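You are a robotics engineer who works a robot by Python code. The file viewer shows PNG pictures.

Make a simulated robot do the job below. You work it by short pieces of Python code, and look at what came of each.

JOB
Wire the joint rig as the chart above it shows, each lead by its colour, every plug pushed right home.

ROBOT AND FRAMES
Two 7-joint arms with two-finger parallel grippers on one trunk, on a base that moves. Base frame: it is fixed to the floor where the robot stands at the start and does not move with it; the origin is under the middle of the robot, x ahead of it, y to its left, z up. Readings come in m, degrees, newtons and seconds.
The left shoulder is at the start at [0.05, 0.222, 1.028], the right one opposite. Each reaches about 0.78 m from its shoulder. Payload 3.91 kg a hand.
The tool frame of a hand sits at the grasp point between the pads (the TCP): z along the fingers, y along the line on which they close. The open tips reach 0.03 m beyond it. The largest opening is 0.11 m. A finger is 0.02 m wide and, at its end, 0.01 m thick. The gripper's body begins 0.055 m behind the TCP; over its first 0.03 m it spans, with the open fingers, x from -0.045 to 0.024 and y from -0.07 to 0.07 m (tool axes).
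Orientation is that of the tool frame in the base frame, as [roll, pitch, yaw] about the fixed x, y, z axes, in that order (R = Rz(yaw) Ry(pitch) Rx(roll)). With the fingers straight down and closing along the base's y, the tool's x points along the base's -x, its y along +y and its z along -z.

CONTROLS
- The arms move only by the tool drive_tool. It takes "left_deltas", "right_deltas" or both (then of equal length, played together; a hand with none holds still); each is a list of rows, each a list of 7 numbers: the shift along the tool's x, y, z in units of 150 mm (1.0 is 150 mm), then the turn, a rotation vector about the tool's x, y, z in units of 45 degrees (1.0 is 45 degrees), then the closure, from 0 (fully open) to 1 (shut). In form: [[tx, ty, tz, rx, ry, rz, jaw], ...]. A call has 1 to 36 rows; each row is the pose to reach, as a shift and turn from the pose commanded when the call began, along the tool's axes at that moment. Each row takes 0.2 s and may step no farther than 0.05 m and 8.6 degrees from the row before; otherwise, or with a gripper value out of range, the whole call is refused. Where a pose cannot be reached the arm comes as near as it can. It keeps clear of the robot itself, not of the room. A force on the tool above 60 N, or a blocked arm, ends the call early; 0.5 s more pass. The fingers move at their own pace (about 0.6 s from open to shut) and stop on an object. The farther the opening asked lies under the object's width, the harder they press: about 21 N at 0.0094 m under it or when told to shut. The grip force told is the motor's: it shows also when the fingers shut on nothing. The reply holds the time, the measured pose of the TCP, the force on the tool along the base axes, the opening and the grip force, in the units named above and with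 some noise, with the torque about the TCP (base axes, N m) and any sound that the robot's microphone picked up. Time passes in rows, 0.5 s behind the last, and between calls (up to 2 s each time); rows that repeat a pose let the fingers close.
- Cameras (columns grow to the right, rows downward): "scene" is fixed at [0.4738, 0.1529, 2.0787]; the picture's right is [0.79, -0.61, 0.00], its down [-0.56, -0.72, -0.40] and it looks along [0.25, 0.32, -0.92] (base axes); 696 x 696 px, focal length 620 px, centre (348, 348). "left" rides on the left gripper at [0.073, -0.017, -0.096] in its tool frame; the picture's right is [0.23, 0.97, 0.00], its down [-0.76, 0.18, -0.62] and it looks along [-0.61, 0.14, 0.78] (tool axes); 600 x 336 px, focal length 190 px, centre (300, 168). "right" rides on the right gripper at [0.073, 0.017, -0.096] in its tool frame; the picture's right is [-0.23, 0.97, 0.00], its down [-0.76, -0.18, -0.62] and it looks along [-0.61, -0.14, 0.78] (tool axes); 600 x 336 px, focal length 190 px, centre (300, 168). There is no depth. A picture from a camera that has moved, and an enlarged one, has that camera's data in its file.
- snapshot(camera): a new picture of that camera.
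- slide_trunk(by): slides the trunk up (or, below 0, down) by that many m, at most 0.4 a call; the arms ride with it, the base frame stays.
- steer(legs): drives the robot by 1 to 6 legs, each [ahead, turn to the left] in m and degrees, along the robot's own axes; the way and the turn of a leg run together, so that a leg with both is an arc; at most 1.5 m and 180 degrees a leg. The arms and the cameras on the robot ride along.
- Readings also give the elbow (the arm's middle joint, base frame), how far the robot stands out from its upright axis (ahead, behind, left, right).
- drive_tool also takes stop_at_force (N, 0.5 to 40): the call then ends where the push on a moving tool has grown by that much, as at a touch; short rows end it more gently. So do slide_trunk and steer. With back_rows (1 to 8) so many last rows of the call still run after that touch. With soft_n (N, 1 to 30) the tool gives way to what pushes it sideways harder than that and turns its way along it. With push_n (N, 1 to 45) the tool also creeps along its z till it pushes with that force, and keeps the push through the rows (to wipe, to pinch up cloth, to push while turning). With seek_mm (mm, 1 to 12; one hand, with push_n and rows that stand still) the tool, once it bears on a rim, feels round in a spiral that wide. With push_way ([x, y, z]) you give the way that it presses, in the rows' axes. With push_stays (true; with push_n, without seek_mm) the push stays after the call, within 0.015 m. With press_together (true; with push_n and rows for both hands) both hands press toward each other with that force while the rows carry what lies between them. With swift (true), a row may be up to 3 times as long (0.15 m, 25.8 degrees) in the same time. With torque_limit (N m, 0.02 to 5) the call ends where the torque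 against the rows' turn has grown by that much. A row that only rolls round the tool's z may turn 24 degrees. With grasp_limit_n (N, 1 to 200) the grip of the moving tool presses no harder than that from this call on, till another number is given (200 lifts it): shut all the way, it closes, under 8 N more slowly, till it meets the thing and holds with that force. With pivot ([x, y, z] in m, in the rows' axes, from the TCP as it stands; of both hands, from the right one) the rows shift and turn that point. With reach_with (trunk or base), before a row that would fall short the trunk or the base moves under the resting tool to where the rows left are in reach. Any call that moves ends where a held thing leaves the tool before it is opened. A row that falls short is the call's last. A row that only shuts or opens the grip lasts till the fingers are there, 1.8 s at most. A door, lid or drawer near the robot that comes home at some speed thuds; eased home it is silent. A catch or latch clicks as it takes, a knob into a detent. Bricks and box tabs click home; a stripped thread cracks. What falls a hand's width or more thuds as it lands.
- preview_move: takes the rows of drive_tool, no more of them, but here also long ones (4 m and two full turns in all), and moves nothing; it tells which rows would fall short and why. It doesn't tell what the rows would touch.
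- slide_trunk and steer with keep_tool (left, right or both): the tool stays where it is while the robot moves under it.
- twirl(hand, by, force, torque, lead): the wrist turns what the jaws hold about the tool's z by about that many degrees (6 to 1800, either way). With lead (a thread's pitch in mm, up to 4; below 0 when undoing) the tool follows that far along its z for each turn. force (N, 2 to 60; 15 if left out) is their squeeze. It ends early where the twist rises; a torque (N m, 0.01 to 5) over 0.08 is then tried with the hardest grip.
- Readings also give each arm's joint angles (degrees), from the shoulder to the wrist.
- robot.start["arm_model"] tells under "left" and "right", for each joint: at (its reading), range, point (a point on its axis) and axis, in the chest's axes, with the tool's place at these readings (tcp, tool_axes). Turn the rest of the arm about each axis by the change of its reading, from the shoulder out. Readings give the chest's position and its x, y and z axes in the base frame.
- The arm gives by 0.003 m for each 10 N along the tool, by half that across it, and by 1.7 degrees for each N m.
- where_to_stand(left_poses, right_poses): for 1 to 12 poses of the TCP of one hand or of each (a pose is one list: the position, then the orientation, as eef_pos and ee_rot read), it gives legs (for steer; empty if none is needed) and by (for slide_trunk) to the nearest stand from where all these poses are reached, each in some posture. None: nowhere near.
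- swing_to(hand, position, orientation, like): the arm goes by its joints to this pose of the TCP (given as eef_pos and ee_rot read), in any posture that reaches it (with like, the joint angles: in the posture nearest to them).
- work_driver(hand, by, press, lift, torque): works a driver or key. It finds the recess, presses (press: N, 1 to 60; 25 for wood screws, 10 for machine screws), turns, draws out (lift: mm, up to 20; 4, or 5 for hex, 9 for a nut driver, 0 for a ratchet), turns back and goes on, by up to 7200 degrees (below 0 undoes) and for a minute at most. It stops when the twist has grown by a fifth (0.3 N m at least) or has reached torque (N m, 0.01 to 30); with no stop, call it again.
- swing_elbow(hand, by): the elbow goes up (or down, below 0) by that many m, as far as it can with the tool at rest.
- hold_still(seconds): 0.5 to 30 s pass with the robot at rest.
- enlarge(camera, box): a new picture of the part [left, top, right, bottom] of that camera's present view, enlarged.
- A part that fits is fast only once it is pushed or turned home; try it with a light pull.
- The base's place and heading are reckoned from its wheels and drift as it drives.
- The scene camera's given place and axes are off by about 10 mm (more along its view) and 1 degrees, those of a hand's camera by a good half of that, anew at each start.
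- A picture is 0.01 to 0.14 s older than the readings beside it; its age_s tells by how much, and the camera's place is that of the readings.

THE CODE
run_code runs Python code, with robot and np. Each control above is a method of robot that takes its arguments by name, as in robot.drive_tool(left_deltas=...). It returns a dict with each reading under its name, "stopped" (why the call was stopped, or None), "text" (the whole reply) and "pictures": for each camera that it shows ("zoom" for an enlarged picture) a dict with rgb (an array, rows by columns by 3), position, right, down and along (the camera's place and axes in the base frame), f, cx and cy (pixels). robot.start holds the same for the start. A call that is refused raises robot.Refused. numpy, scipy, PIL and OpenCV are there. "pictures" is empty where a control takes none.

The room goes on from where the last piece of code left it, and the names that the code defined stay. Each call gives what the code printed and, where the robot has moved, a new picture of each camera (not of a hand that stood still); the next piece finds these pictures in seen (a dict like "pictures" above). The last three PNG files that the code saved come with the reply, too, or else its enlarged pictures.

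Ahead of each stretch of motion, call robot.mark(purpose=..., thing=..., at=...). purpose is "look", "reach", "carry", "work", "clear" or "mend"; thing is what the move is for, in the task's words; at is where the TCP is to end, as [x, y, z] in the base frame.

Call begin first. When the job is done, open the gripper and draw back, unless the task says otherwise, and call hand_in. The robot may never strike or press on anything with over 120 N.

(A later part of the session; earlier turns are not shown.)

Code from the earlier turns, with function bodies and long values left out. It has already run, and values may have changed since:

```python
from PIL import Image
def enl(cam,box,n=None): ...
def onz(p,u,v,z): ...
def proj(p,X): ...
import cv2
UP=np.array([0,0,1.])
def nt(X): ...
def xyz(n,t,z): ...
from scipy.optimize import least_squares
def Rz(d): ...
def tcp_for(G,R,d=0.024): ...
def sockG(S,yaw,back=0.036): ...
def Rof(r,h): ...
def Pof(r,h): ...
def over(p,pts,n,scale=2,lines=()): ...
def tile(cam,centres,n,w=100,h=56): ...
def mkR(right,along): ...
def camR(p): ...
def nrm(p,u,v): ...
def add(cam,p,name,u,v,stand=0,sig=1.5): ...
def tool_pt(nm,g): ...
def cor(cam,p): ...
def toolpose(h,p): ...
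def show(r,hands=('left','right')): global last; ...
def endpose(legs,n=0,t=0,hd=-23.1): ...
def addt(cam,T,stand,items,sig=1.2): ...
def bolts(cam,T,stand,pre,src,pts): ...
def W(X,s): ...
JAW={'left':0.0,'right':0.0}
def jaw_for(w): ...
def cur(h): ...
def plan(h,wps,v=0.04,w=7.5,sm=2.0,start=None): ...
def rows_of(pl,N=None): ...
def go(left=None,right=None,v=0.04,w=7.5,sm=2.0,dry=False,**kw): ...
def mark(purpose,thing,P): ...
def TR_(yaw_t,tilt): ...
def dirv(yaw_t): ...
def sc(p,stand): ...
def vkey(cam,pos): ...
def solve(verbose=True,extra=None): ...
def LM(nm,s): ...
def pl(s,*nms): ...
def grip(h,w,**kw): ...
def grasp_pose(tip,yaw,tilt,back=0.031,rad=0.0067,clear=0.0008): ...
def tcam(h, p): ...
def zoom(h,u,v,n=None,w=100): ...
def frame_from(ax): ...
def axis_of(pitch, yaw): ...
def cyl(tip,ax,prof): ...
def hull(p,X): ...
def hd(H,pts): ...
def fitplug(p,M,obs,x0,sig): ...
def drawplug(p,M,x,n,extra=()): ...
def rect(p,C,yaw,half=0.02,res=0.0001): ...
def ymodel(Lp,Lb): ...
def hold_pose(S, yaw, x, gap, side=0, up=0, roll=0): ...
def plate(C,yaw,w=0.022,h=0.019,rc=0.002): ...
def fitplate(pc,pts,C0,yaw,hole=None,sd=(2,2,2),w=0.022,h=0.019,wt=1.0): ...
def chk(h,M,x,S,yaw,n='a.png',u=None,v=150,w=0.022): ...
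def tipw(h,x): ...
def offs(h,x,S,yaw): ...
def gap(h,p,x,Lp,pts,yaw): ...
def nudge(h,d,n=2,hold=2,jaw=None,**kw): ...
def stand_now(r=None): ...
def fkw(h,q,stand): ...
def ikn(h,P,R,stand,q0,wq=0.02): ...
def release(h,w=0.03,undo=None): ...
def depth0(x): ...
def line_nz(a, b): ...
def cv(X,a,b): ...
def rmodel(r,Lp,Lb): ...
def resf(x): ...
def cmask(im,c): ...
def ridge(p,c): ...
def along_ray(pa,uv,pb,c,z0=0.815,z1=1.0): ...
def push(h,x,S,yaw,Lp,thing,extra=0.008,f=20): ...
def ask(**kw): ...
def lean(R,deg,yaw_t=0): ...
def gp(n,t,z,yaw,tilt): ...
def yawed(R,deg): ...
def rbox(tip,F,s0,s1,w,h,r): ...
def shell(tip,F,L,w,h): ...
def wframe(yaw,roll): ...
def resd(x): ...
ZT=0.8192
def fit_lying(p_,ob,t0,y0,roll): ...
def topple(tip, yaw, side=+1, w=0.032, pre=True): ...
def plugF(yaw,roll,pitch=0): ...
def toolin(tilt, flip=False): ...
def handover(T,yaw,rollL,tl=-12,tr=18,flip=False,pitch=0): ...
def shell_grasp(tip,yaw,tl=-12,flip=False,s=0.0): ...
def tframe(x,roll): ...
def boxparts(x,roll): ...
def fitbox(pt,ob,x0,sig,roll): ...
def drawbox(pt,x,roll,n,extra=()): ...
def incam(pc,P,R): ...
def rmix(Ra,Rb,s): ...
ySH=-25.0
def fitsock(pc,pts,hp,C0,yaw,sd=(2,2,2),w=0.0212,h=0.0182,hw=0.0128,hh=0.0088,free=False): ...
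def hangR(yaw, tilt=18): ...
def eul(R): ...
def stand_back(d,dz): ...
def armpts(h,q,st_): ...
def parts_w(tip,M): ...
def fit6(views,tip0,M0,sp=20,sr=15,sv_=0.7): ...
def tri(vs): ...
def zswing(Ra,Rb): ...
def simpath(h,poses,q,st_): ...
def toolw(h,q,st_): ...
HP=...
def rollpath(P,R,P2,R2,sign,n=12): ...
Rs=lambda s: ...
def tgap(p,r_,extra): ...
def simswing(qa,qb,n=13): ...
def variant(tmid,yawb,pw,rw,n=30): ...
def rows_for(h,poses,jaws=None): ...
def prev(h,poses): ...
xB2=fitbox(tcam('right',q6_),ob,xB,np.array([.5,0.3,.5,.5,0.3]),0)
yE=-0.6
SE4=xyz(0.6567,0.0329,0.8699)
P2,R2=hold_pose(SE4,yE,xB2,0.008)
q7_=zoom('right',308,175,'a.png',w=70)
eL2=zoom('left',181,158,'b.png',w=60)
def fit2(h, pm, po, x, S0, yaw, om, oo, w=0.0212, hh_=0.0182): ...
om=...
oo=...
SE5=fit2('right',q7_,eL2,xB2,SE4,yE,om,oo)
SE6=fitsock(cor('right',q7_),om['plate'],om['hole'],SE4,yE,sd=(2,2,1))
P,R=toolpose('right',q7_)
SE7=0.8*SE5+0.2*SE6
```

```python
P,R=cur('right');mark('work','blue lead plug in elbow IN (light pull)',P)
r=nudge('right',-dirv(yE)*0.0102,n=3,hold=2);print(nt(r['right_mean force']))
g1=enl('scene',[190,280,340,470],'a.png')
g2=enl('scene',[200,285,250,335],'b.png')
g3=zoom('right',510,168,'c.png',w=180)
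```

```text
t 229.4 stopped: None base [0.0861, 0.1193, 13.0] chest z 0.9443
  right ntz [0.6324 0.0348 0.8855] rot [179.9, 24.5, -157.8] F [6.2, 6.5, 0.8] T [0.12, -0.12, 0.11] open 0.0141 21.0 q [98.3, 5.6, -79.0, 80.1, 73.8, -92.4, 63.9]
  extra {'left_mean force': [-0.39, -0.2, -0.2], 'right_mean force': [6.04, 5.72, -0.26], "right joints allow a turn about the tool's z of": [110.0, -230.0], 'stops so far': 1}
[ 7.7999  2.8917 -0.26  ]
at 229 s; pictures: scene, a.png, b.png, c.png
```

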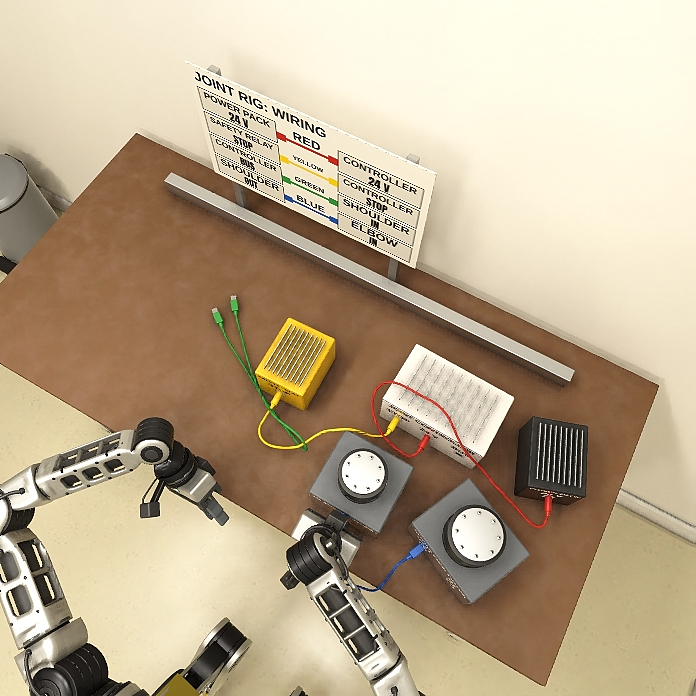

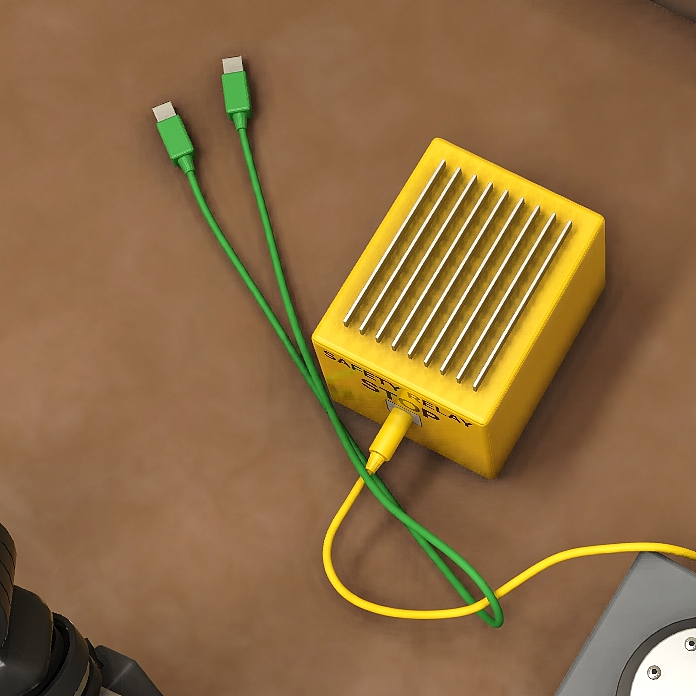

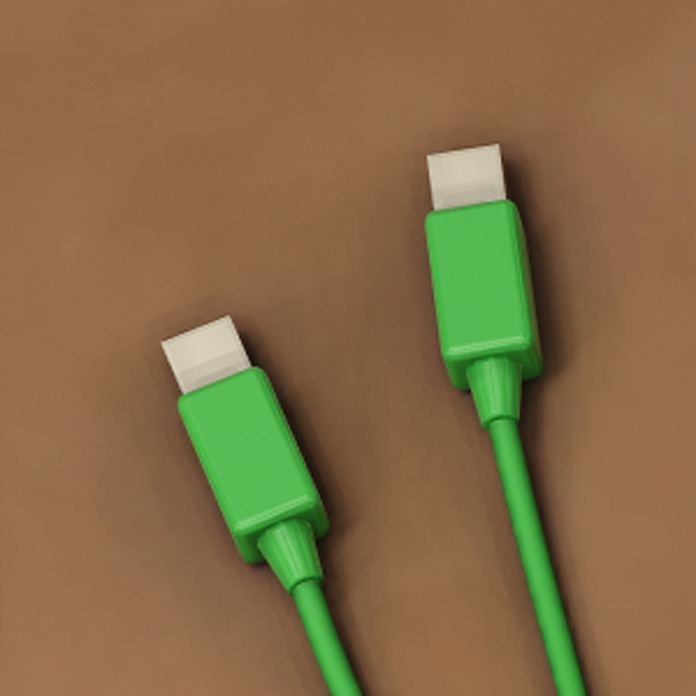

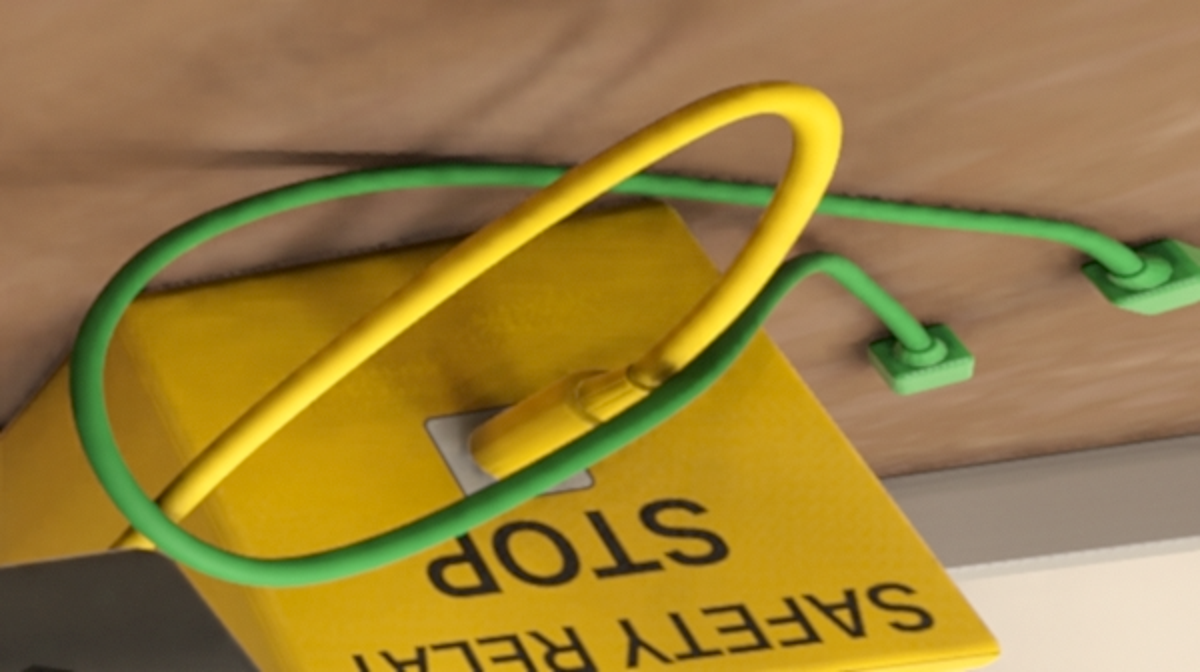

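```python
pg=sc(g2,3)
o1={'body':np.array([(426,220),(436,300),(446,365),(456,388),(535,380),(542,370),(533,300),(518,210),(510,200),(433,211)]),'shell':np.array([(427,156),(499,144),(506,185),(433,200)])}
o2={'body':np.array([(178,403),(210,485),(240,555),(252,563),(322,538),(329,524),(300,450),(268,378),(258,367),(185,394)]),'shell':np.array([(161,343),(230,315),(247,355),(178,385)])}
tG1,yG1=fit_lying(pg,o1,onz(pg,463,152,ZT+0.008),40,0)
tG2,yG2=fit_lying(pg,o2,onz(pg,196,331,ZT+0.008),55,0)
pg1=sc(g1,3)
tr=[(244,132),(258,200),(280,280),(305,365),(340,430),(378,490),(420,530),(470,575),(498,615),(490,622),(450,575),(400,515),(350,450),(300,365),(240,270),(192,175)]
zz=[.826,.83,.84,.855,.87,.876,.877,.877,.86,.835,.823,.823,.823,.823,.823,.826]
X=np.array([onz(pg1,u,v,z) for (u,v),z in zip(tr,zz)]);print('len',np.linalg.norm(np.diff(X,axis=0),axis=1).sum());print(np.round([nt(x) for x in X],3))
print('yellow',np.round([nt(onz(pg1,u,v,0.86)) for u,v in[(372,465),(328,550),(350,595),(420,616),(490,600),(560,558),(650,547)]],3))
SB=LM('c_bus',3);SI=LM('sh_in',3);yB=-2.3
tl=15
xg=np.array([-31*np.cos(np.radians(tl)),0,26.0+31*np.sin(np.radians(tl)),tl,0])
PS=[grasp_pose(tG1,yG1,tl)[:2],grasp_pose(tG2,yG2,tl)[:2],hold_pose(SB,yB,xg,-0.02),hold_pose(SI,ySH,xg,0.02)]
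w_=robot.where_to_stand(right_poses=[[float(x) for x in p]+eul(r_) for p,r_ in PS]);print(w_['text'])
sn=stand_now();print(sn)
```

```text
tip [0.9657 0.4911 0.8256] yaw 40.11934388535747 [-0.3  1.3  0.8  0.3  1.6 -0.1  1.9  1.2 -0.7  0.5 -0.1  1.2  1.   2.6  1.3]
tip [0.917  0.5107 0.8256] yaw 54.24042885882345 [-0.2  1.1 -0.7 -0.5  2.4 -0.   0.2 -1.3 -0.3  1.4  0.9  0.4  0.4  0.6 -0.2]
len 0.7311109715725518
[[0.926 0.457 0.826]
 [0.891 0.423 0.83 ]
 [0.851 0.379 0.84 ]
 [0.81  0.333 0.855]
 [0.783 0.291 0.87 ]
 [0.762 0.253 0.876]
 [0.754 0.221 0.877]
 [0.746 0.184 0.877]
 [0.738 0.163 0.86 ]
 [0.737 0.169 0.835]
 [0.752 0.204 0.823]
 [0.768 0.247 0.823]
 [0.786 0.293 0.823]
 [0.816 0.346 0.823]
 [0.85  0.409 0.823]
 [0.887 0.468 0.826]]
yellow [[0.777 0.267 0.86 ]
 [0.723 0.262 0.86 ]
 [0.708 0.238 0.86 ]
 [0.717 0.199 0.86 ]
 [0.743 0.171 0.86 ]
 [0.782 0.149 0.86 ]
 [0.812 0.109 0.86 ]]
legs: [[0.0, 59.0], [0.4373, 0.0], [0.0, -29.0]]
by: 0.0
(np.float64(0.1260024489302065), np.float64(0.07595447889091667), -10.100000000000001, 0.9443)
at 229 s; pictures: scene
```

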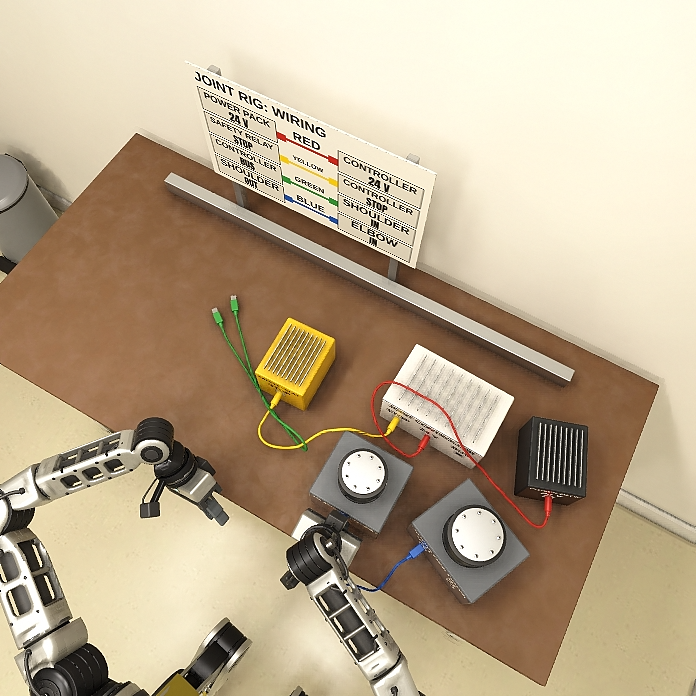

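```python
ps0=sc(robot.snapshot(camera='scene')['pictures']['scene'],3)
print('feet',nt(onz(ps0,110,430,0.0)),nt(onz(ps0,452,636,0.0)))
tl=17
xg=np.array([-31*np.cos(np.radians(tl)),0,26.0+31*np.sin(np.radians(tl)),tl,0])
PS=[grasp_pose(tG1,yG1,tl)[:2],(xyz(0.85,0.15,1.06),TR_(10,tl)),hold_pose(SB,yB,xg,-0.02),grasp_pose(tG2,yG2,tl)[:2],(xyz(0.60,0.30,0.92),TR_(20,tl)),(xyz(0.56,0.0,0.96),TR_(-10,tl)),hold_pose(SI,ySH,xg,0.02),hold_pose(SI,ySH,xg,-0.02)]
for st_ in [(0.33,0.31,25,1.10),(0.30,0.27,48,1.10),(0.33,0.34,12,1.10)]:
    print(st_);q=[100,15,-90,70,80,-80,60]
    for p,r_ in PS:
        q,e=ikn('right',p,r_,st_,q);A=armpts('right',q,st_);print('  ',np.round(q),round(e,1),'d',round(np.linalg.norm(A[5]-A[1]),3),'el',np.round(A[3],2))
```

```text
feet [0.6306 0.924  0.    ] [ 0.6233 -0.3763  0.    ]
(0.33, 0.31, 25, 1.1)
   [ 85.  20. -94.  61.  80. -67.  29.] 0.0 d 0.524 el [0.76 0.18 1.07]
   [ 106.   76.  -80.  113.   90. -102.   51.] 0.0 d 0.356 el [ 0.67 -0.09  1.13]
   [  98.  110. -100.  100.   82.  -72.   19.] 0.0 d 0.406 el [ 0.52 -0.16  1.09]
   [ 86.  22. -96.  71.  83. -65.  22.] 0.0 d 0.501 el [0.76 0.17 1.08]
   [ 108.   30. -103.  144.   84.  -84.  119.] 41.3 d 0.219 el [0.76 0.12 1.18]
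   [ 116.  147.  -72.  144.  102. -115.   31.] 78.8 d 0.219 el [ 0.35 -0.12  1.  ]
   [  21.  147. -101.  127.  164.   -6.  -35.] 18.7 d 0.297 el [ 0.47 -0.07  1.32]
   [ 19. 147. -96. 123. 164. -11. -32.] 0.0 d 0.316 el [ 0.47 -0.07  1.32]
(0.3, 0.27, 48, 1.1)
   [ 86.  51. -97.  77.  80. -66.  37.] 0.0 d 0.484 el [0.8  0.16 1.08]
   [ 103.  104.  -70.  120.   90. -110.   50.] 0.0 d 0.329 el [ 0.68 -0.08  1.09]
   [106. 140. -95. 102.  76. -81.  12.] 0.0 d 0.401 el [ 0.51 -0.13  1.04]
   [ 85.  52. -95.  84.  80. -65.  29.] 0.0 d 0.461 el [0.8  0.16 1.08]
   [ 107.   48. -105.  144.   88.  -91.  124.] 73.7 d 0.219 el [0.79 0.17 1.16]
   [ 102.  147.  -62.  144.  106. -115.   55.] 140.0 d 0.219 el [ 0.47 -0.14  1.06]
   [ 170.  147.  -41.  101.   -3. -115.  -61.] 124.9 d 0.405 el [0.59 0.   0.86]
   [ 170.  147.  -49.  100.    1. -115.  -52.] 101.9 d 0.409 el [0.59 0.   0.86]
(0.33, 0.34, 12, 1.1)
   [ 83.   1. -92.  43.  82. -67.  16.] 0.0 d 0.559 el [0.71 0.21 1.06]
   [105.  60. -81. 103.  90. -97.  44.] 0.0 d 0.396 el [ 0.63 -0.08  1.14]
   [ 90.  88. -95.  89.  85. -69.  16.] 0.0 d 0.444 el [ 0.51 -0.15  1.1 ]
   [ 84.   5. -94.  57.  85. -66.  10.] 0.0 d 0.535 el [0.72 0.19 1.07]
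   [102.  31. -99. 144.  80. -86. 106.] 22.9 d 0.219 el [0.71 0.06 1.15]
   [ 119.  134.  -87.  144.   95. -108.   32.] 56.0 d 0.219 el [ 0.31 -0.13  1.01]
   [ 116.  142. -100.  125.   71.  -90.   19.] 0.0 d 0.306 el [ 0.27 -0.1   1.  ]
   [ 118.  135. -103.  118.   70.  -89.   20.] 0.0 d 0.337 el [ 0.3  -0.12  1.01]
at 229 s; pictures: none, as the robot has not moved
```

```python
def arcs(s0,legs):
    x,y,h=s0[:3];h=np.radians(h)
    for d,a in legs:
        a=np.radians(a);c=d*np.sinc(a/2/np.pi);x+=c*np.cos(h+a/2);y+=c*np.sin(h+a/2);h+=a
    return np.array([x,y,np.degrees(h)])
sn=stand_now();goal=np.array([0.335,0.325,22.0])
o=least_squares(lambda z:(arcs(sn,[(0.06,z[0]),(z[1],goal[2]-sn[2]-z[0])])-goal)[:2],[80,0.28]);legs=[[0.06,float(o.x[0])],[float(o.x[1]),float(goal[2]-sn[2]-o.x[0])]];print(legs,o.fun)
P,R=cur('right');Pe=P+UP*0.042-dirv(yE)*0.014
mark('clear','blue lead plug in elbow IN',Pe)
release('right',0.034,dirv(yE)*0.002)
r=go(right=[(Pe,R,None,0.025)],sm=1.2)
mark('reach','green lead plug',xyz(0.772,0.552,1.105))
r=robot.slide_trunk(by=0.175);show(r)
assert r['stopped'] is None and r['right_eef_pos'][2]>1.08
r=robot.steer(legs=legs);show(r);print(stand_now())
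```

```text
[[0.06, 93.31709704105245], [0.28673225641034594, -61.21709704105245]] [-0. -0.]
t 231.4 stopped: None base [0.086, 0.1192, 13.0] chest z 0.9454
  right ntz [0.6178 0.0359 0.927 ] rot [179.9, 24.4, -158.0] F [-0.1, 0.6, 0.1] T [0.0, 0.0, 0.01] open 0.0338 0.0 q [102.2, 4.9, -75.7, 79.6, 76.8, -97.0, 64.0]
  extra {"right joints allow a turn about the tool's z of": [110.0, -230.0], 'stops so far': 1}
   err right [ 0.0064  0.5411 -0.4105] [-0.0747  0.1533 -0.2653]
t 234.1 stopped: None base [0.086, 0.1192, 13.0] chest z 1.1217
  left ntz [0.545  0.2475 1.0889] rot [-144.5, -9.9, -163.5] F [0.2, -1.1, -0.4] T [0.0, 0.0, -0.01] open 0.024 0.1 q [118.0, 69.0, -101.6, 102.0, 136.2, -86.7, 42.5]
  right ntz [0.6183 0.0344 1.1005] rot [179.9, 24.4, -158.0] F [0.0, 0.5, -0.7] T [0.01, 0.03, 0.01] open 0.0338 0.0 q [102.3, 5.1, -76.2, 79.9, 77.1, -96.5, 64.2]
  extra {'stops so far': 1}
t 241.1 stopped: None base [0.1796, 0.4271, 44.3] chest z 1.1218
  left ntz [0.6069 0.6876 1.0903] rot [-144.7, -9.9, -132.5] F [-0.2, -0.4, 0.2] T [0.03, -0.01, 0.02] open 0.024 0.1 q [117.9, 68.9, -101.3, 102.0, 136.2, -86.8, 42.6]
  right ntz [0.7799 0.5437 1.103 ] rot [179.9, 24.5, -126.9] F [0.3, 0.8, 0.3] T [0.0, -0.02, 0.02] open 0.0338 0.0 q [102.2, 5.0, -76.1, 79.7, 77.0, -96.6, 64.1]
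  extra {'stops so far': 1}
(np.float64(0.3327671234203652), np.float64(0.3223920153641145), 21.199999999999996, 1.1218)
at 241 s; pictures: scene, right, left
```

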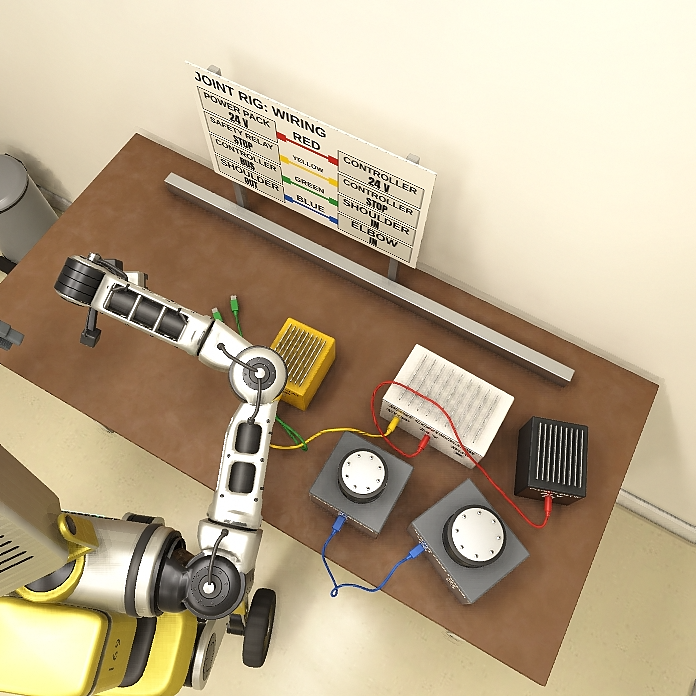

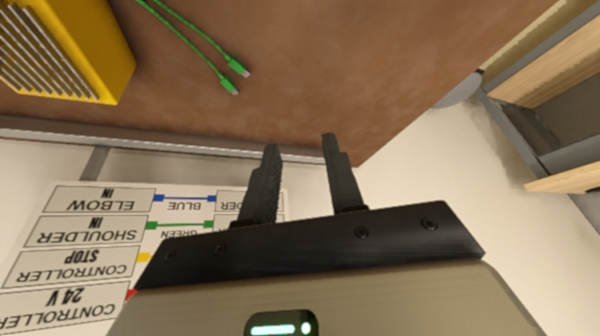

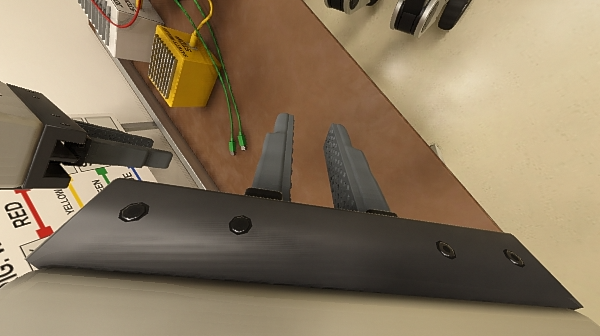

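```python
gR=zoom('right',234,78,'a.png',w=80)
gL=zoom('left',237,143,'b.png',w=60)
gS=enl('scene',[360,360,500,500],'c.png')
```

```text
at 241 s; pictures: a.png, b.png, c.png
```

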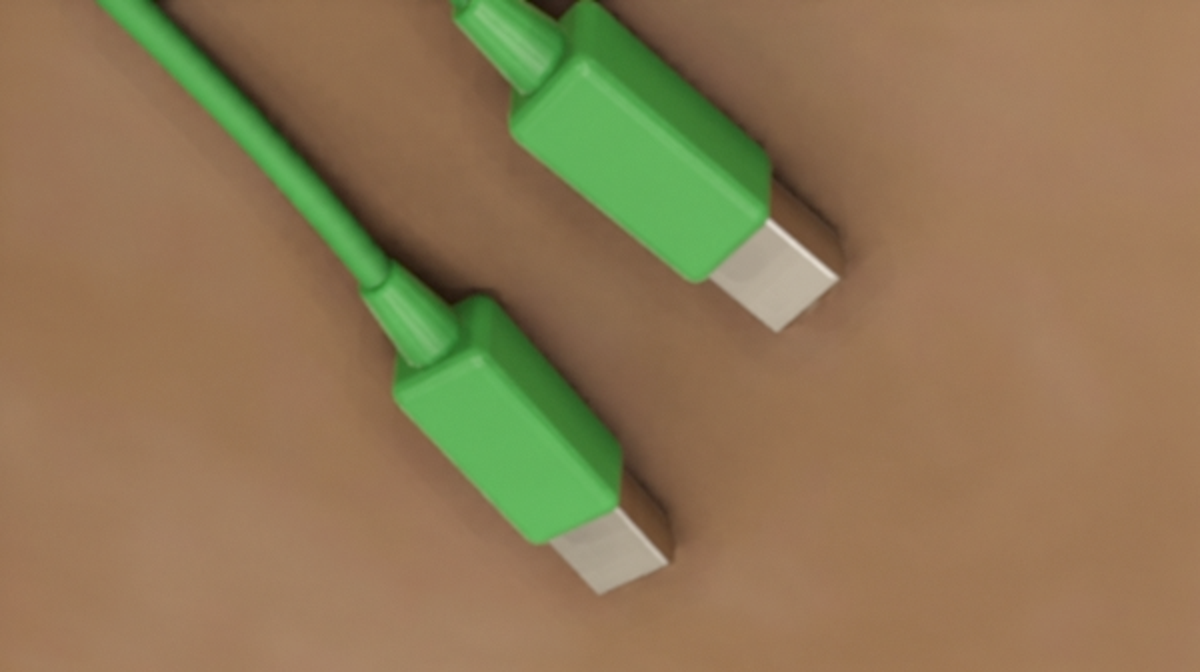

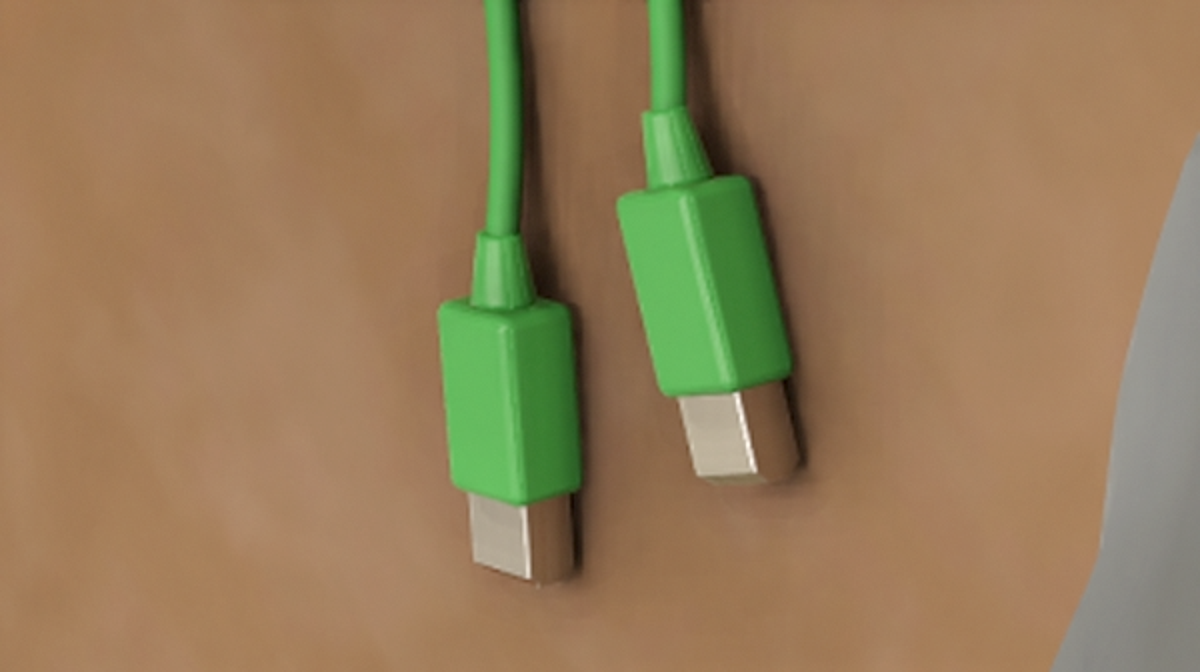

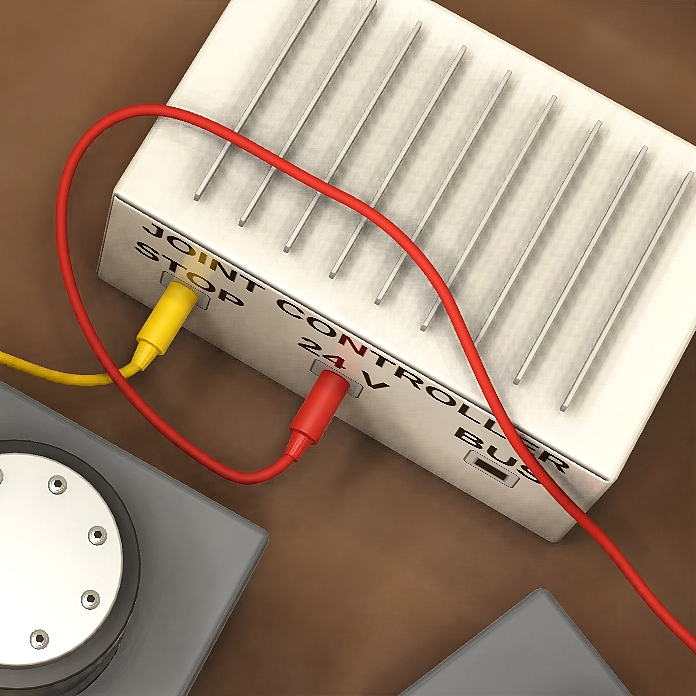

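```python
cgR,cgL=cor('right',gR),cor('left',gL)
oR1={'body':[(393,395),(460,470),(527,541),(542,544),(615,508),(622,455),(560,372),(497,300),(480,295),(398,362)],'shell':[(555,548),(600,595),(669,563),(672,535),(640,490)]}
oL1={'body':[(438,308),(444,400),(452,485),(520,505),(578,490),(581,478),(575,390),(569,310),(555,300),(447,300)],'shell':[(470,510),(474,562),(530,579),(573,570),(572,510)]}
oR2={'body':[(510,128),(600,207),(690,280),(705,279),(767,218),(772,165),(690,85),(598,4),(513,98)],'shell':[(715,284),(776,332),(839,279),(838,240),(790,190)]}
oL2={'body':[(617,205),(638,300),(660,388),(672,395),(735,391),(790,375),(772,280),(750,182),(738,175),(625,195)],'shell':[(681,410),(697,475),(757,474),(798,460),(786,400)]}
def fl(p,ob,t,y): return fit_lying(p,{k:np.array(v)/2 for k,v in ob.items()},t,y,0)
a1=fl(cgR,oR1,tG1,yG1);a1L=fl(cgL,oL1,tG1,yG1);a2=fl(cgR,oR2,tG2,yG2);a2L=fl(cgL,oL2,tG2,yG2)
t1,M1=fit6([(cgR,oR1),(cgL,oL1)],a1[0],plugF(a1[1],0),sv_=1.5)
print('drift',nt(t1-tG1)*1000,np.degrees(np.arctan2(nt(M1[:,0])[1],nt(M1[:,0])[0]))-yG1)
```

```text
tip [0.9663 0.4916 0.8252] yaw 39.10045510501183 [-1.   0.  -0.1  0.9 -0.3  1.   0.5  0.1  1.3  1.8  1.6  1.4  1.   1.2  0.5 -0.3]
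tip [0.9677 0.4935 0.8254] yaw 42.66983303248483 [-0.5  1.8  1.   0.7 -0.2 -0.2  1.9  1.4  1.2 -0.  -0.2  0.2 -0.1  1.   0.2 -0.9]
tip [0.9172 0.5117 0.8252] yaw 54.926444735686026 [-1.   1.6  0.9  1.3 -0.1  0.7  0.1  1.3  1.6  1.6 -0.7  0.4  1.6  1.8 -1.1]
tip [0.9189 0.5128 0.8254] yaw 56.362758727276585 [-0.7  1.5  0.8  1.3  0.5 -1.4 -0.4  2.   1.7  0.1  0.5  0.1  0.4  2.3  0.7 -0.2]
tip [0.9706 0.4913 0.8213] a [ 0.7688  0.639  -0.0257] y [-0.6387  0.7692  0.0188] sd [1.8 1.1 1.7 1.  1.3 0.6] vw [-0.7 -0.  -1.   0.7  0.1  1. ] res [ 0.2  0.  -0.  -0.6  0.8  0.1 -0.7 -0.6 -0.2  0.7  0.1 -0.5  0.4  0.7  0.5  0.5  0.3 -0.3  0.3 -0.4  1.3  1.5  1.1 -1.2 -0.6  0.3 -0.2  0.8 -1.4 -1.7]
drift [ 4.8655  0.1509 -4.2794] -0.38547621326697623
at 241 s; pictures: none, as the robot has not moved
```

```python
tl=17
tG1b=a1[0].copy();tG1b[2]=ZT+0.0065;yG1b=39.8
Pg,Rg,dg=grasp_pose(tG1b,yG1b,tl,back=0.031,rad=0.0065);print(dg)
Ppre=Pg-Rg[:,2]*0.04
w=[(Pg-Rg[:,2]*0.10,Rg,jaw_for(0.032)),(Ppre,Rg,None,0.025)]
go(right=w+[(Pg,Rg,None)],dry=True)
mark('reach','green lead plug',Pg)
r=go(right=w,v=0.045)
gR2=zoom('right',303,140,'a.png',w=110)
```

```text
0.02709686380260986
12 every row is in reach
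t 244.3 stopped: None base [0.1798, 0.4273, 44.3] chest z 1.1239
  right ntz [0.9293 0.4606 0.8908] rot [179.9, 17.2, -117.3] F [-0.3, 0.4, 0.7] T [-0.02, 0.0, 0.0] open 0.0323 0.0 q [79.7, 18.0, -82.0, 64.4, 71.2, -74.7, 28.3]
  extra {"right joints allow a turn about the tool's z of": [150.0, -200.0], 'stops so far': 1}
   err right [-0.0268 -0.7436 -0.5728] [ 0.2019  0.0664 -0.1402]
at 244 s; pictures: scene, right, a.png
```

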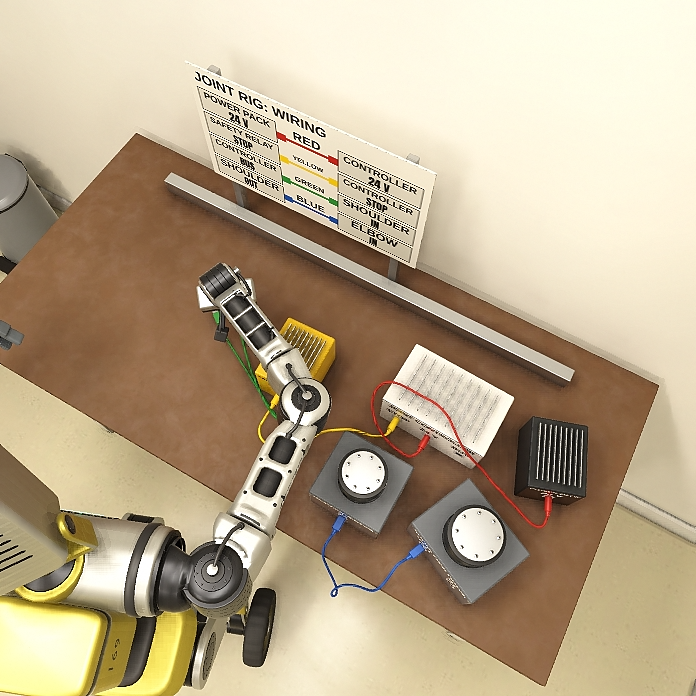

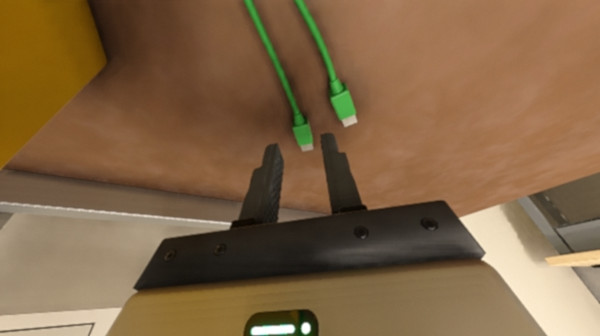

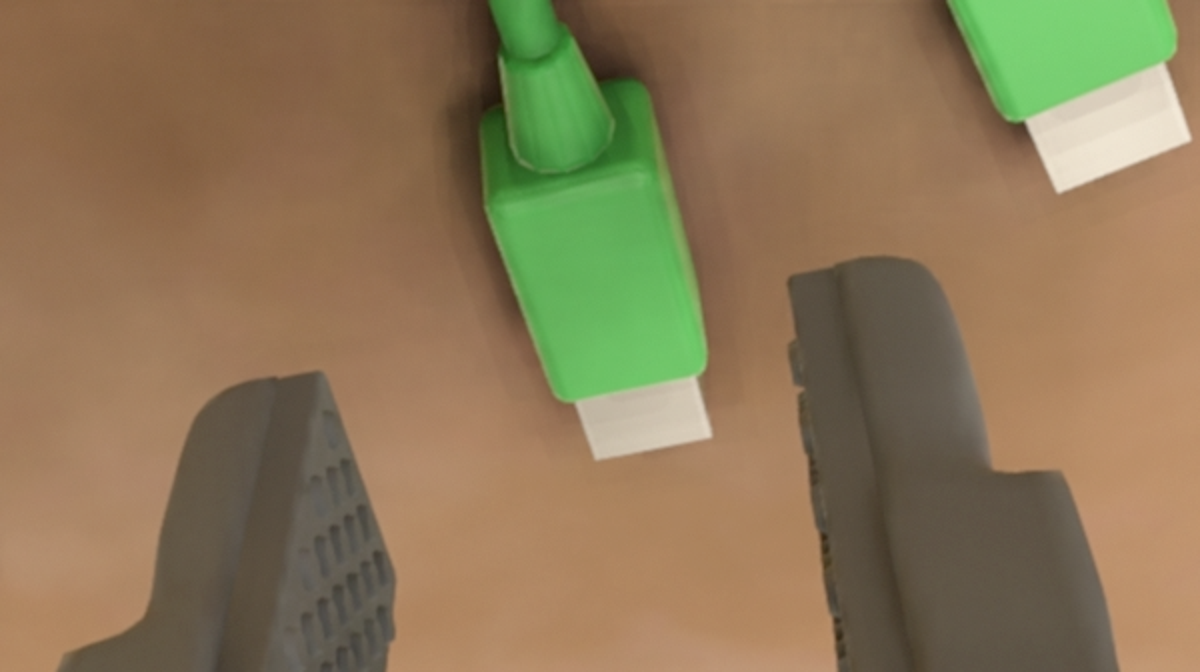

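```python
ob={'body':np.array([(480,125),(484,205),(520,305),(553,395),(570,403),(635,390),(698,377),(707,360),(698,280),(652,100),(635,80),(490,107)])/2,'shell':np.array([(577,408),(596,461),(655,449),(712,437),(699,385)])/2}
xq=fitbox(tcam('right',gR2),ob,[-29.6,0,76,17,0],np.array([3,3,3,0.7,2.]),0);print('depth',depth0(xq))
T,a=tipw('right',xq);print(nt(T),np.degrees(np.arctan2(nt(a)[1],nt(a)[0])),T[2]-ZT)
```

```text
fit [-31.4651   0.2691  78.63    18.1444   0.1261] sd [0.5  0.12 0.74 0.53 0.26] res [-0.5 -1.1 -0.4 -0.   0.1  0.2  0.1 -0.9 -2.  -1.5  1.7 -0.1  0.5  0.4  0.6 -0.5  2.4]
depth 68.31854140657903
[0.9681 0.4927 0.8234] 39.788787125651154 0.004237076824963215
at 244 s; pictures: none, as the robot has not moved
```

```python
P,R=cur('right')
# want: grasp point 30.5 mm behind the tip at tool (0,0,27)
ax=axis_of(17.5,0);gp=xq[:3]-ax*30.5
Pg=P+R@(gp-np.array([0,0,27.2]))/1000;print(nt(Pg))
mark('reach','green lead plug',Pg)
r=go(right=[(Pg-R[:,2]*0.008,R,None,0.02),(Pg,R,None,0.006)],sm=1.3)
gR3=zoom('right',303,155,'a.png',w=110)
```

```text
[0.9385 0.4681 0.8496]
t 245.6 stopped: None base [0.1798, 0.4273, 44.3] chest z 1.1239
  right ntz [0.9391 0.4685 0.8514] rot [179.9, 17.1, -117.3] F [-0.8, -3.1, 2.2] T [-0.11, 0.0, -0.04] open 0.0323 0.7 q [76.3, 13.7, -82.4, 55.6, 69.7, -70.3, 24.4]
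  extra {"right joints allow a turn about the tool's z of": [150.0, -190.0], 'stops so far': 1}
   err right [ 0.068  -0.0575  3.3823] [-0.1081 -0.0512 -0.0239]
at 246 s; pictures: scene, right, a.png
```

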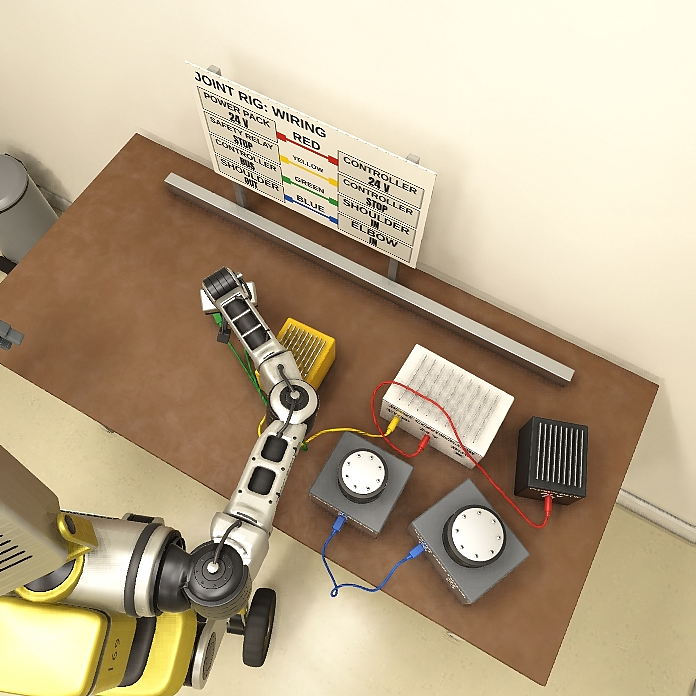

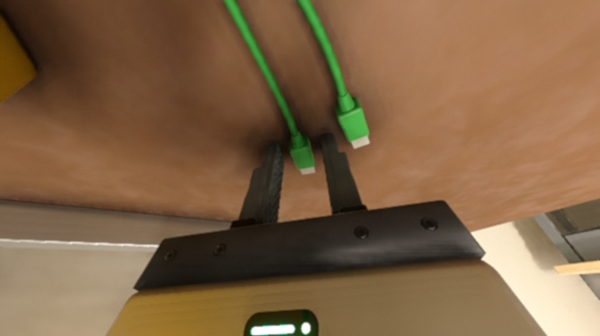

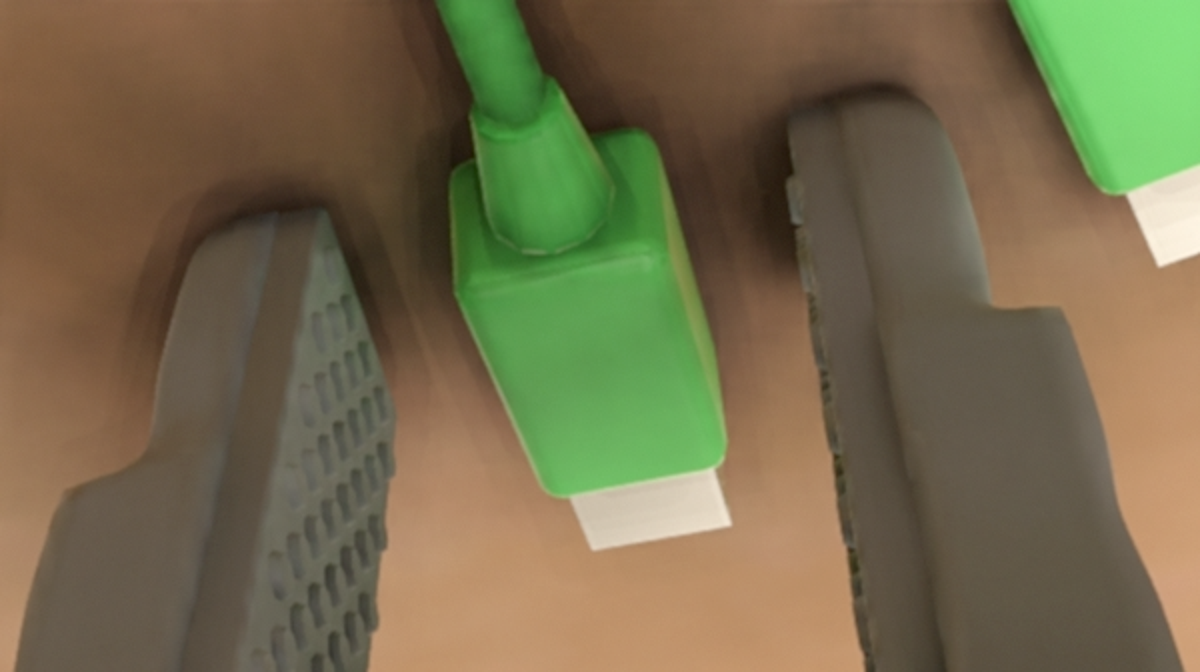

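```python
P,R=cur('right');v=R.T@(UP*0.0022)/0.15
r=robot.drive_tool(right_deltas=[[*map(float,v),0,0,0,JAW['right']],[*map(float,v),0,0,0,1.0]]);JAW['right']=1.0;show(r,('right',))
gR4=zoom('right',303,155,'a.png',w=100)
```

```text
t 246.3 stopped: None base [0.1798, 0.4273, 44.3] chest z 1.1238
  right ntz [0.9383 0.4692 0.852 ] rot [180.0, 17.1, -117.3] F [0.2, -0.6, -0.1] T [0.01, -0.01, -0.02] open 0.014 21.1 q [76.5, 13.7, -82.4, 55.7, 69.7, -70.5, 24.5]
  extra {"right joints allow a turn about the tool's z of": [150.0, -190.0], 'stops so far': 1}
at 246 s; pictures: scene, right, a.png
```

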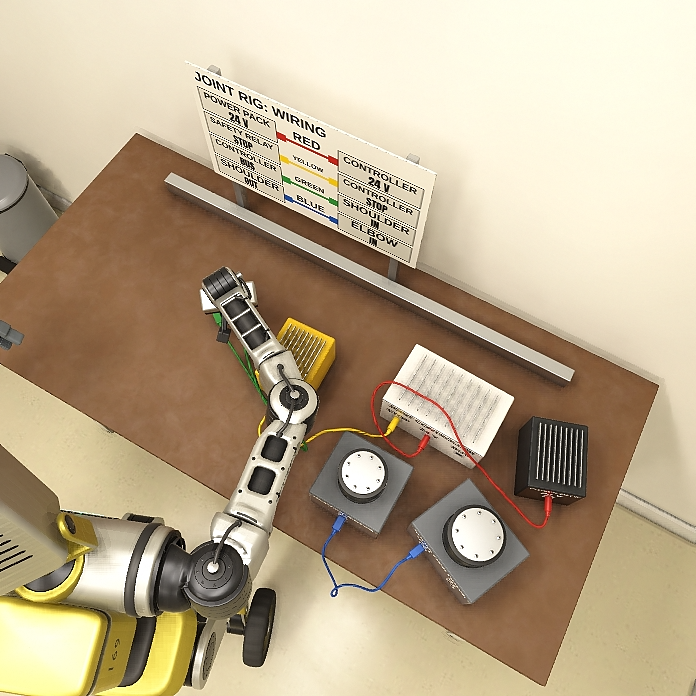

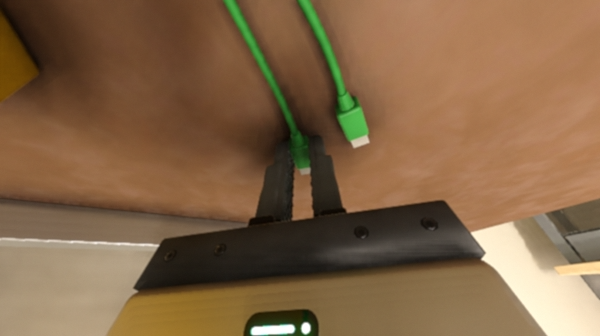

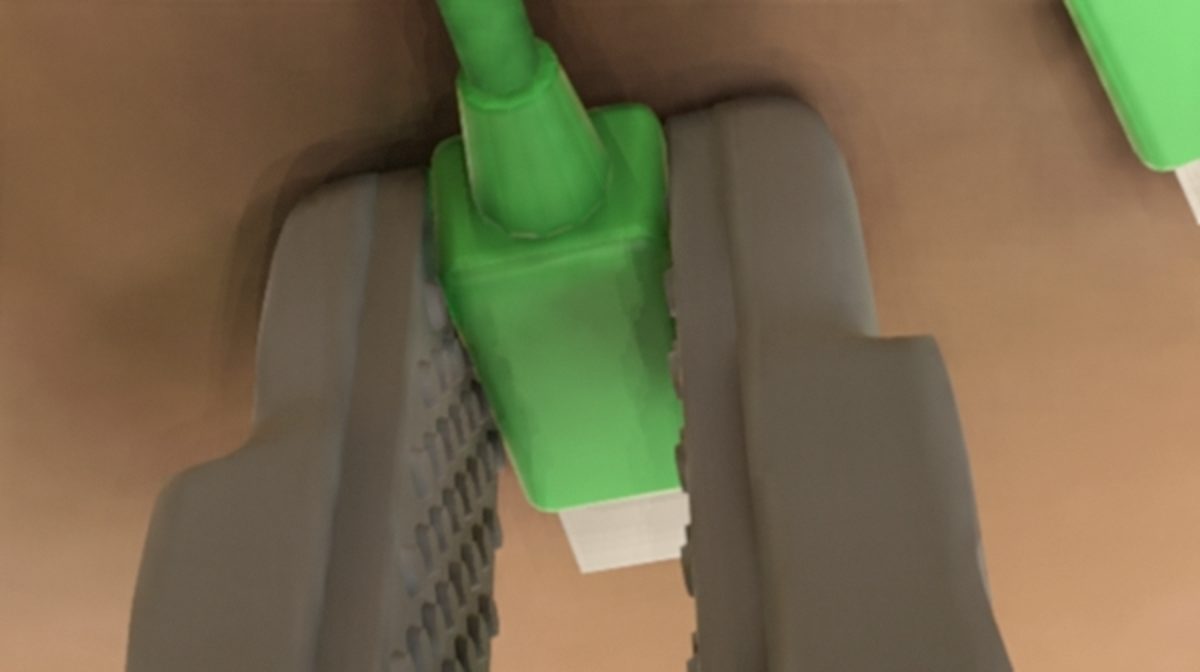

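```python
ob={'body':np.array([(431,160),(438,275),(485,390),(530,500),(550,512),(615,500),(680,488),(662,125),(640,103),(445,140)])/2,'shell':np.array([(562,518),(583,573),(630,566),(680,557)])/2}
xG=fitbox(tcam('right',gR4),ob,[-29,0,37,17.3,0],np.array([2,0.4,2,0.6,0.6]),0);print('depth',depth0(xG))
drawbox(tcam('right',gR4),xG,0,'a.png')
pgs=sc(gS,3)
print('red over edge',np.round([nt(onz(pgs,u,v,z)) for u,v,z in[(440,285,.943),(480,375,.936),(520,445,.925),(560,497,.915),(600,540,.905),(650,610,.89),(690,645,.88)]],3))
print('red loop',np.round([nt(onz(pgs,u,v,z)) for u,v,z in[(295,460,.869),(250,480,.87),(170,435,.885),(100,350,.90),(62,220,.925),(130,110,.94)]],3))
Pb,Rb=hold_pose(SB,yB,xG,0.0);print(nt(Pb))
for x_ in HP: print(np.round(nt(Pb+Rb@x_),3),end=' ')
```

```text
fit [-29.3587  -0.2915  37.2348  17.5194  -0.2632] sd [0.43 0.14 0.49 0.41 0.21] res [-1.4 -0.5  0.8  0.4  0.3  0.6  0.8 -1.7  1.2  0.4 -0.2 -0.7 -0.4 -0.2]
depth 27.9671400146622
red over edge [[ 0.905 -0.057  0.943]
 [ 0.883 -0.086  0.936]
 [ 0.87  -0.111  0.925]
 [ 0.862 -0.133  0.915]
 [ 0.857 -0.155  0.905]
 [ 0.847 -0.184  0.89 ]
 [ 0.845 -0.204  0.88 ]]
red loop [[ 0.838 -0.039  0.869]
 [ 0.822 -0.027  0.87 ]
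 [ 0.818  0.009  0.885]
 [ 0.831  0.048  0.9  ]
 [ 0.863  0.083  0.925]
 [ 0.911  0.08   0.94 ]]
[ 0.834  -0.1069  0.8956]
[ 0.843 -0.107  0.867] [ 0.835 -0.077  0.864] [ 0.854 -0.078  0.87 ] [ 0.832 -0.137  0.864] [ 0.852 -0.138  0.87 ] [ 0.863 -0.038  0.962] [ 0.858 -0.178  0.962] [ 0.797 -0.036  0.941] [ 0.792 -0.175  0.941] [ 0.718 -0.063  0.953] [ 0.716 -0.113  0.953]
at 246 s; pictures: a.png
```

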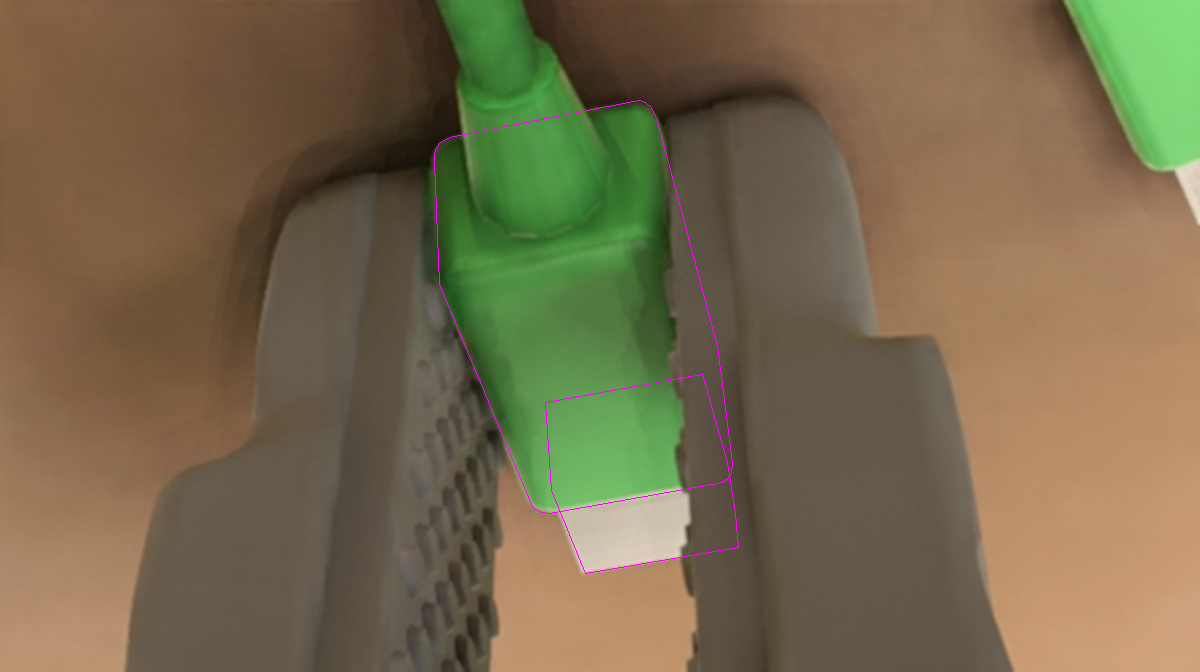

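```python
mS=enl('scene',[430,490,520,580],'a.png');pm=sc(mS,3)
im=mS['rgb'].astype(np.uint8).copy()
for rr,z,c in((0.049,0.972,(255,0,255)),(0.040,0.982,(0,255,0)),(0.049,0.925,(0,255,255))):
    X=np.array([xyz(0.729+rr*np.cos(a),-0.19+rr*np.sin(a),z) for a in np.linspace(0,2*np.pi,60)])
    cv2.polylines(im,[np.round(proj(pm,X)).astype(np.int32)],True,c,1)
Image.fromarray(im).save('a.png')
```

```text
at 246 s; pictures: a.png
```

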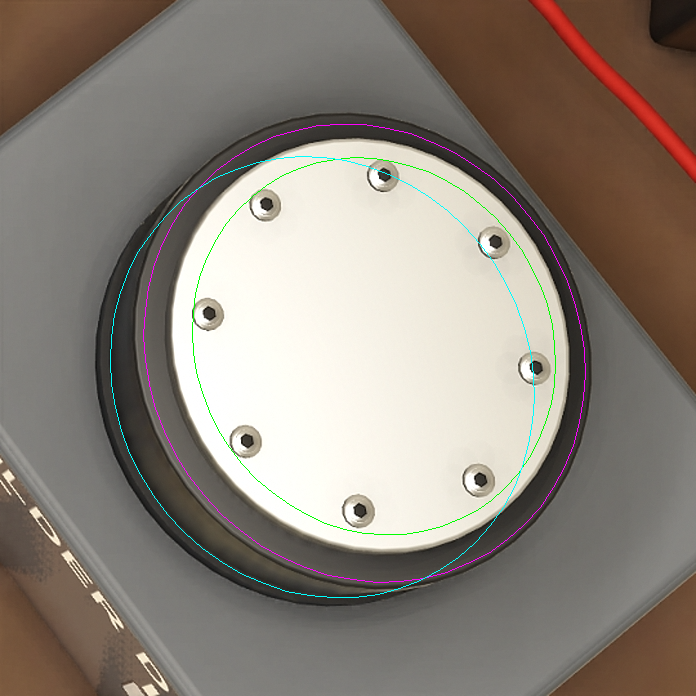

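```python
SBn=SB+xyz(0.0005,0.001,0)
P,R=cur('right')
Pp,Rp=hold_pose(SBn,yB,xG,0.0085,side=0.010,up=0.001)
w=[(P+UP*0.03-dirv(40)*0.005,R,None,0.02),(xyz(0.915,0.425,0.97),TR_(35,17.5),None),(xyz(0.88,0.29,1.025),TR_(22,17.5),None),(xyz(0.855,0.08,1.035),TR_(5,17.5),None),
   (xyz(0.825,-0.075,1.02),Rp,None,0.035),(Pp+UP*0.07-dirv(yB)*0.01+dirv(yB+90)*0.006,Rp,None,0.025),(Pp+UP*0.02-dirv(yB)*0.003+dirv(yB+90)*0.003,Rp,None,0.018),(Pp,Rp,None,0.008)]
go(right=w,dry=True)
mark('carry','green lead plug to controller BUS',Pp)
r=go(right=w[:5],sm=2.0)
gB=zoom('right',300,120,'a.png',w=200)
e_=enl('scene',[190,280,430,520],'b.png')
```

```text
28 every row is in reach
t 250.8 stopped: None base [0.1798, 0.4273, 44.3] chest z 1.1185
  right ntz [ 0.8287 -0.0743  1.0213] rot [-179.7, 17.7, -158.8] F [-0.2, -1.3, 0.8] T [-0.01, 0.01, 0.0] open 0.0139 21.0 q [87.0, 106.3, -71.7, 107.4, 87.9, -88.4, 24.3]
  extra {"right joints allow a turn about the tool's z of": [140.0, -190.0], 'stops so far': 1}
   err right [ 3.1264 -0.3641  1.4309] [-0.1378 -0.0641  0.0601]
at 251 s; pictures: scene, right, a.png, b.png
```

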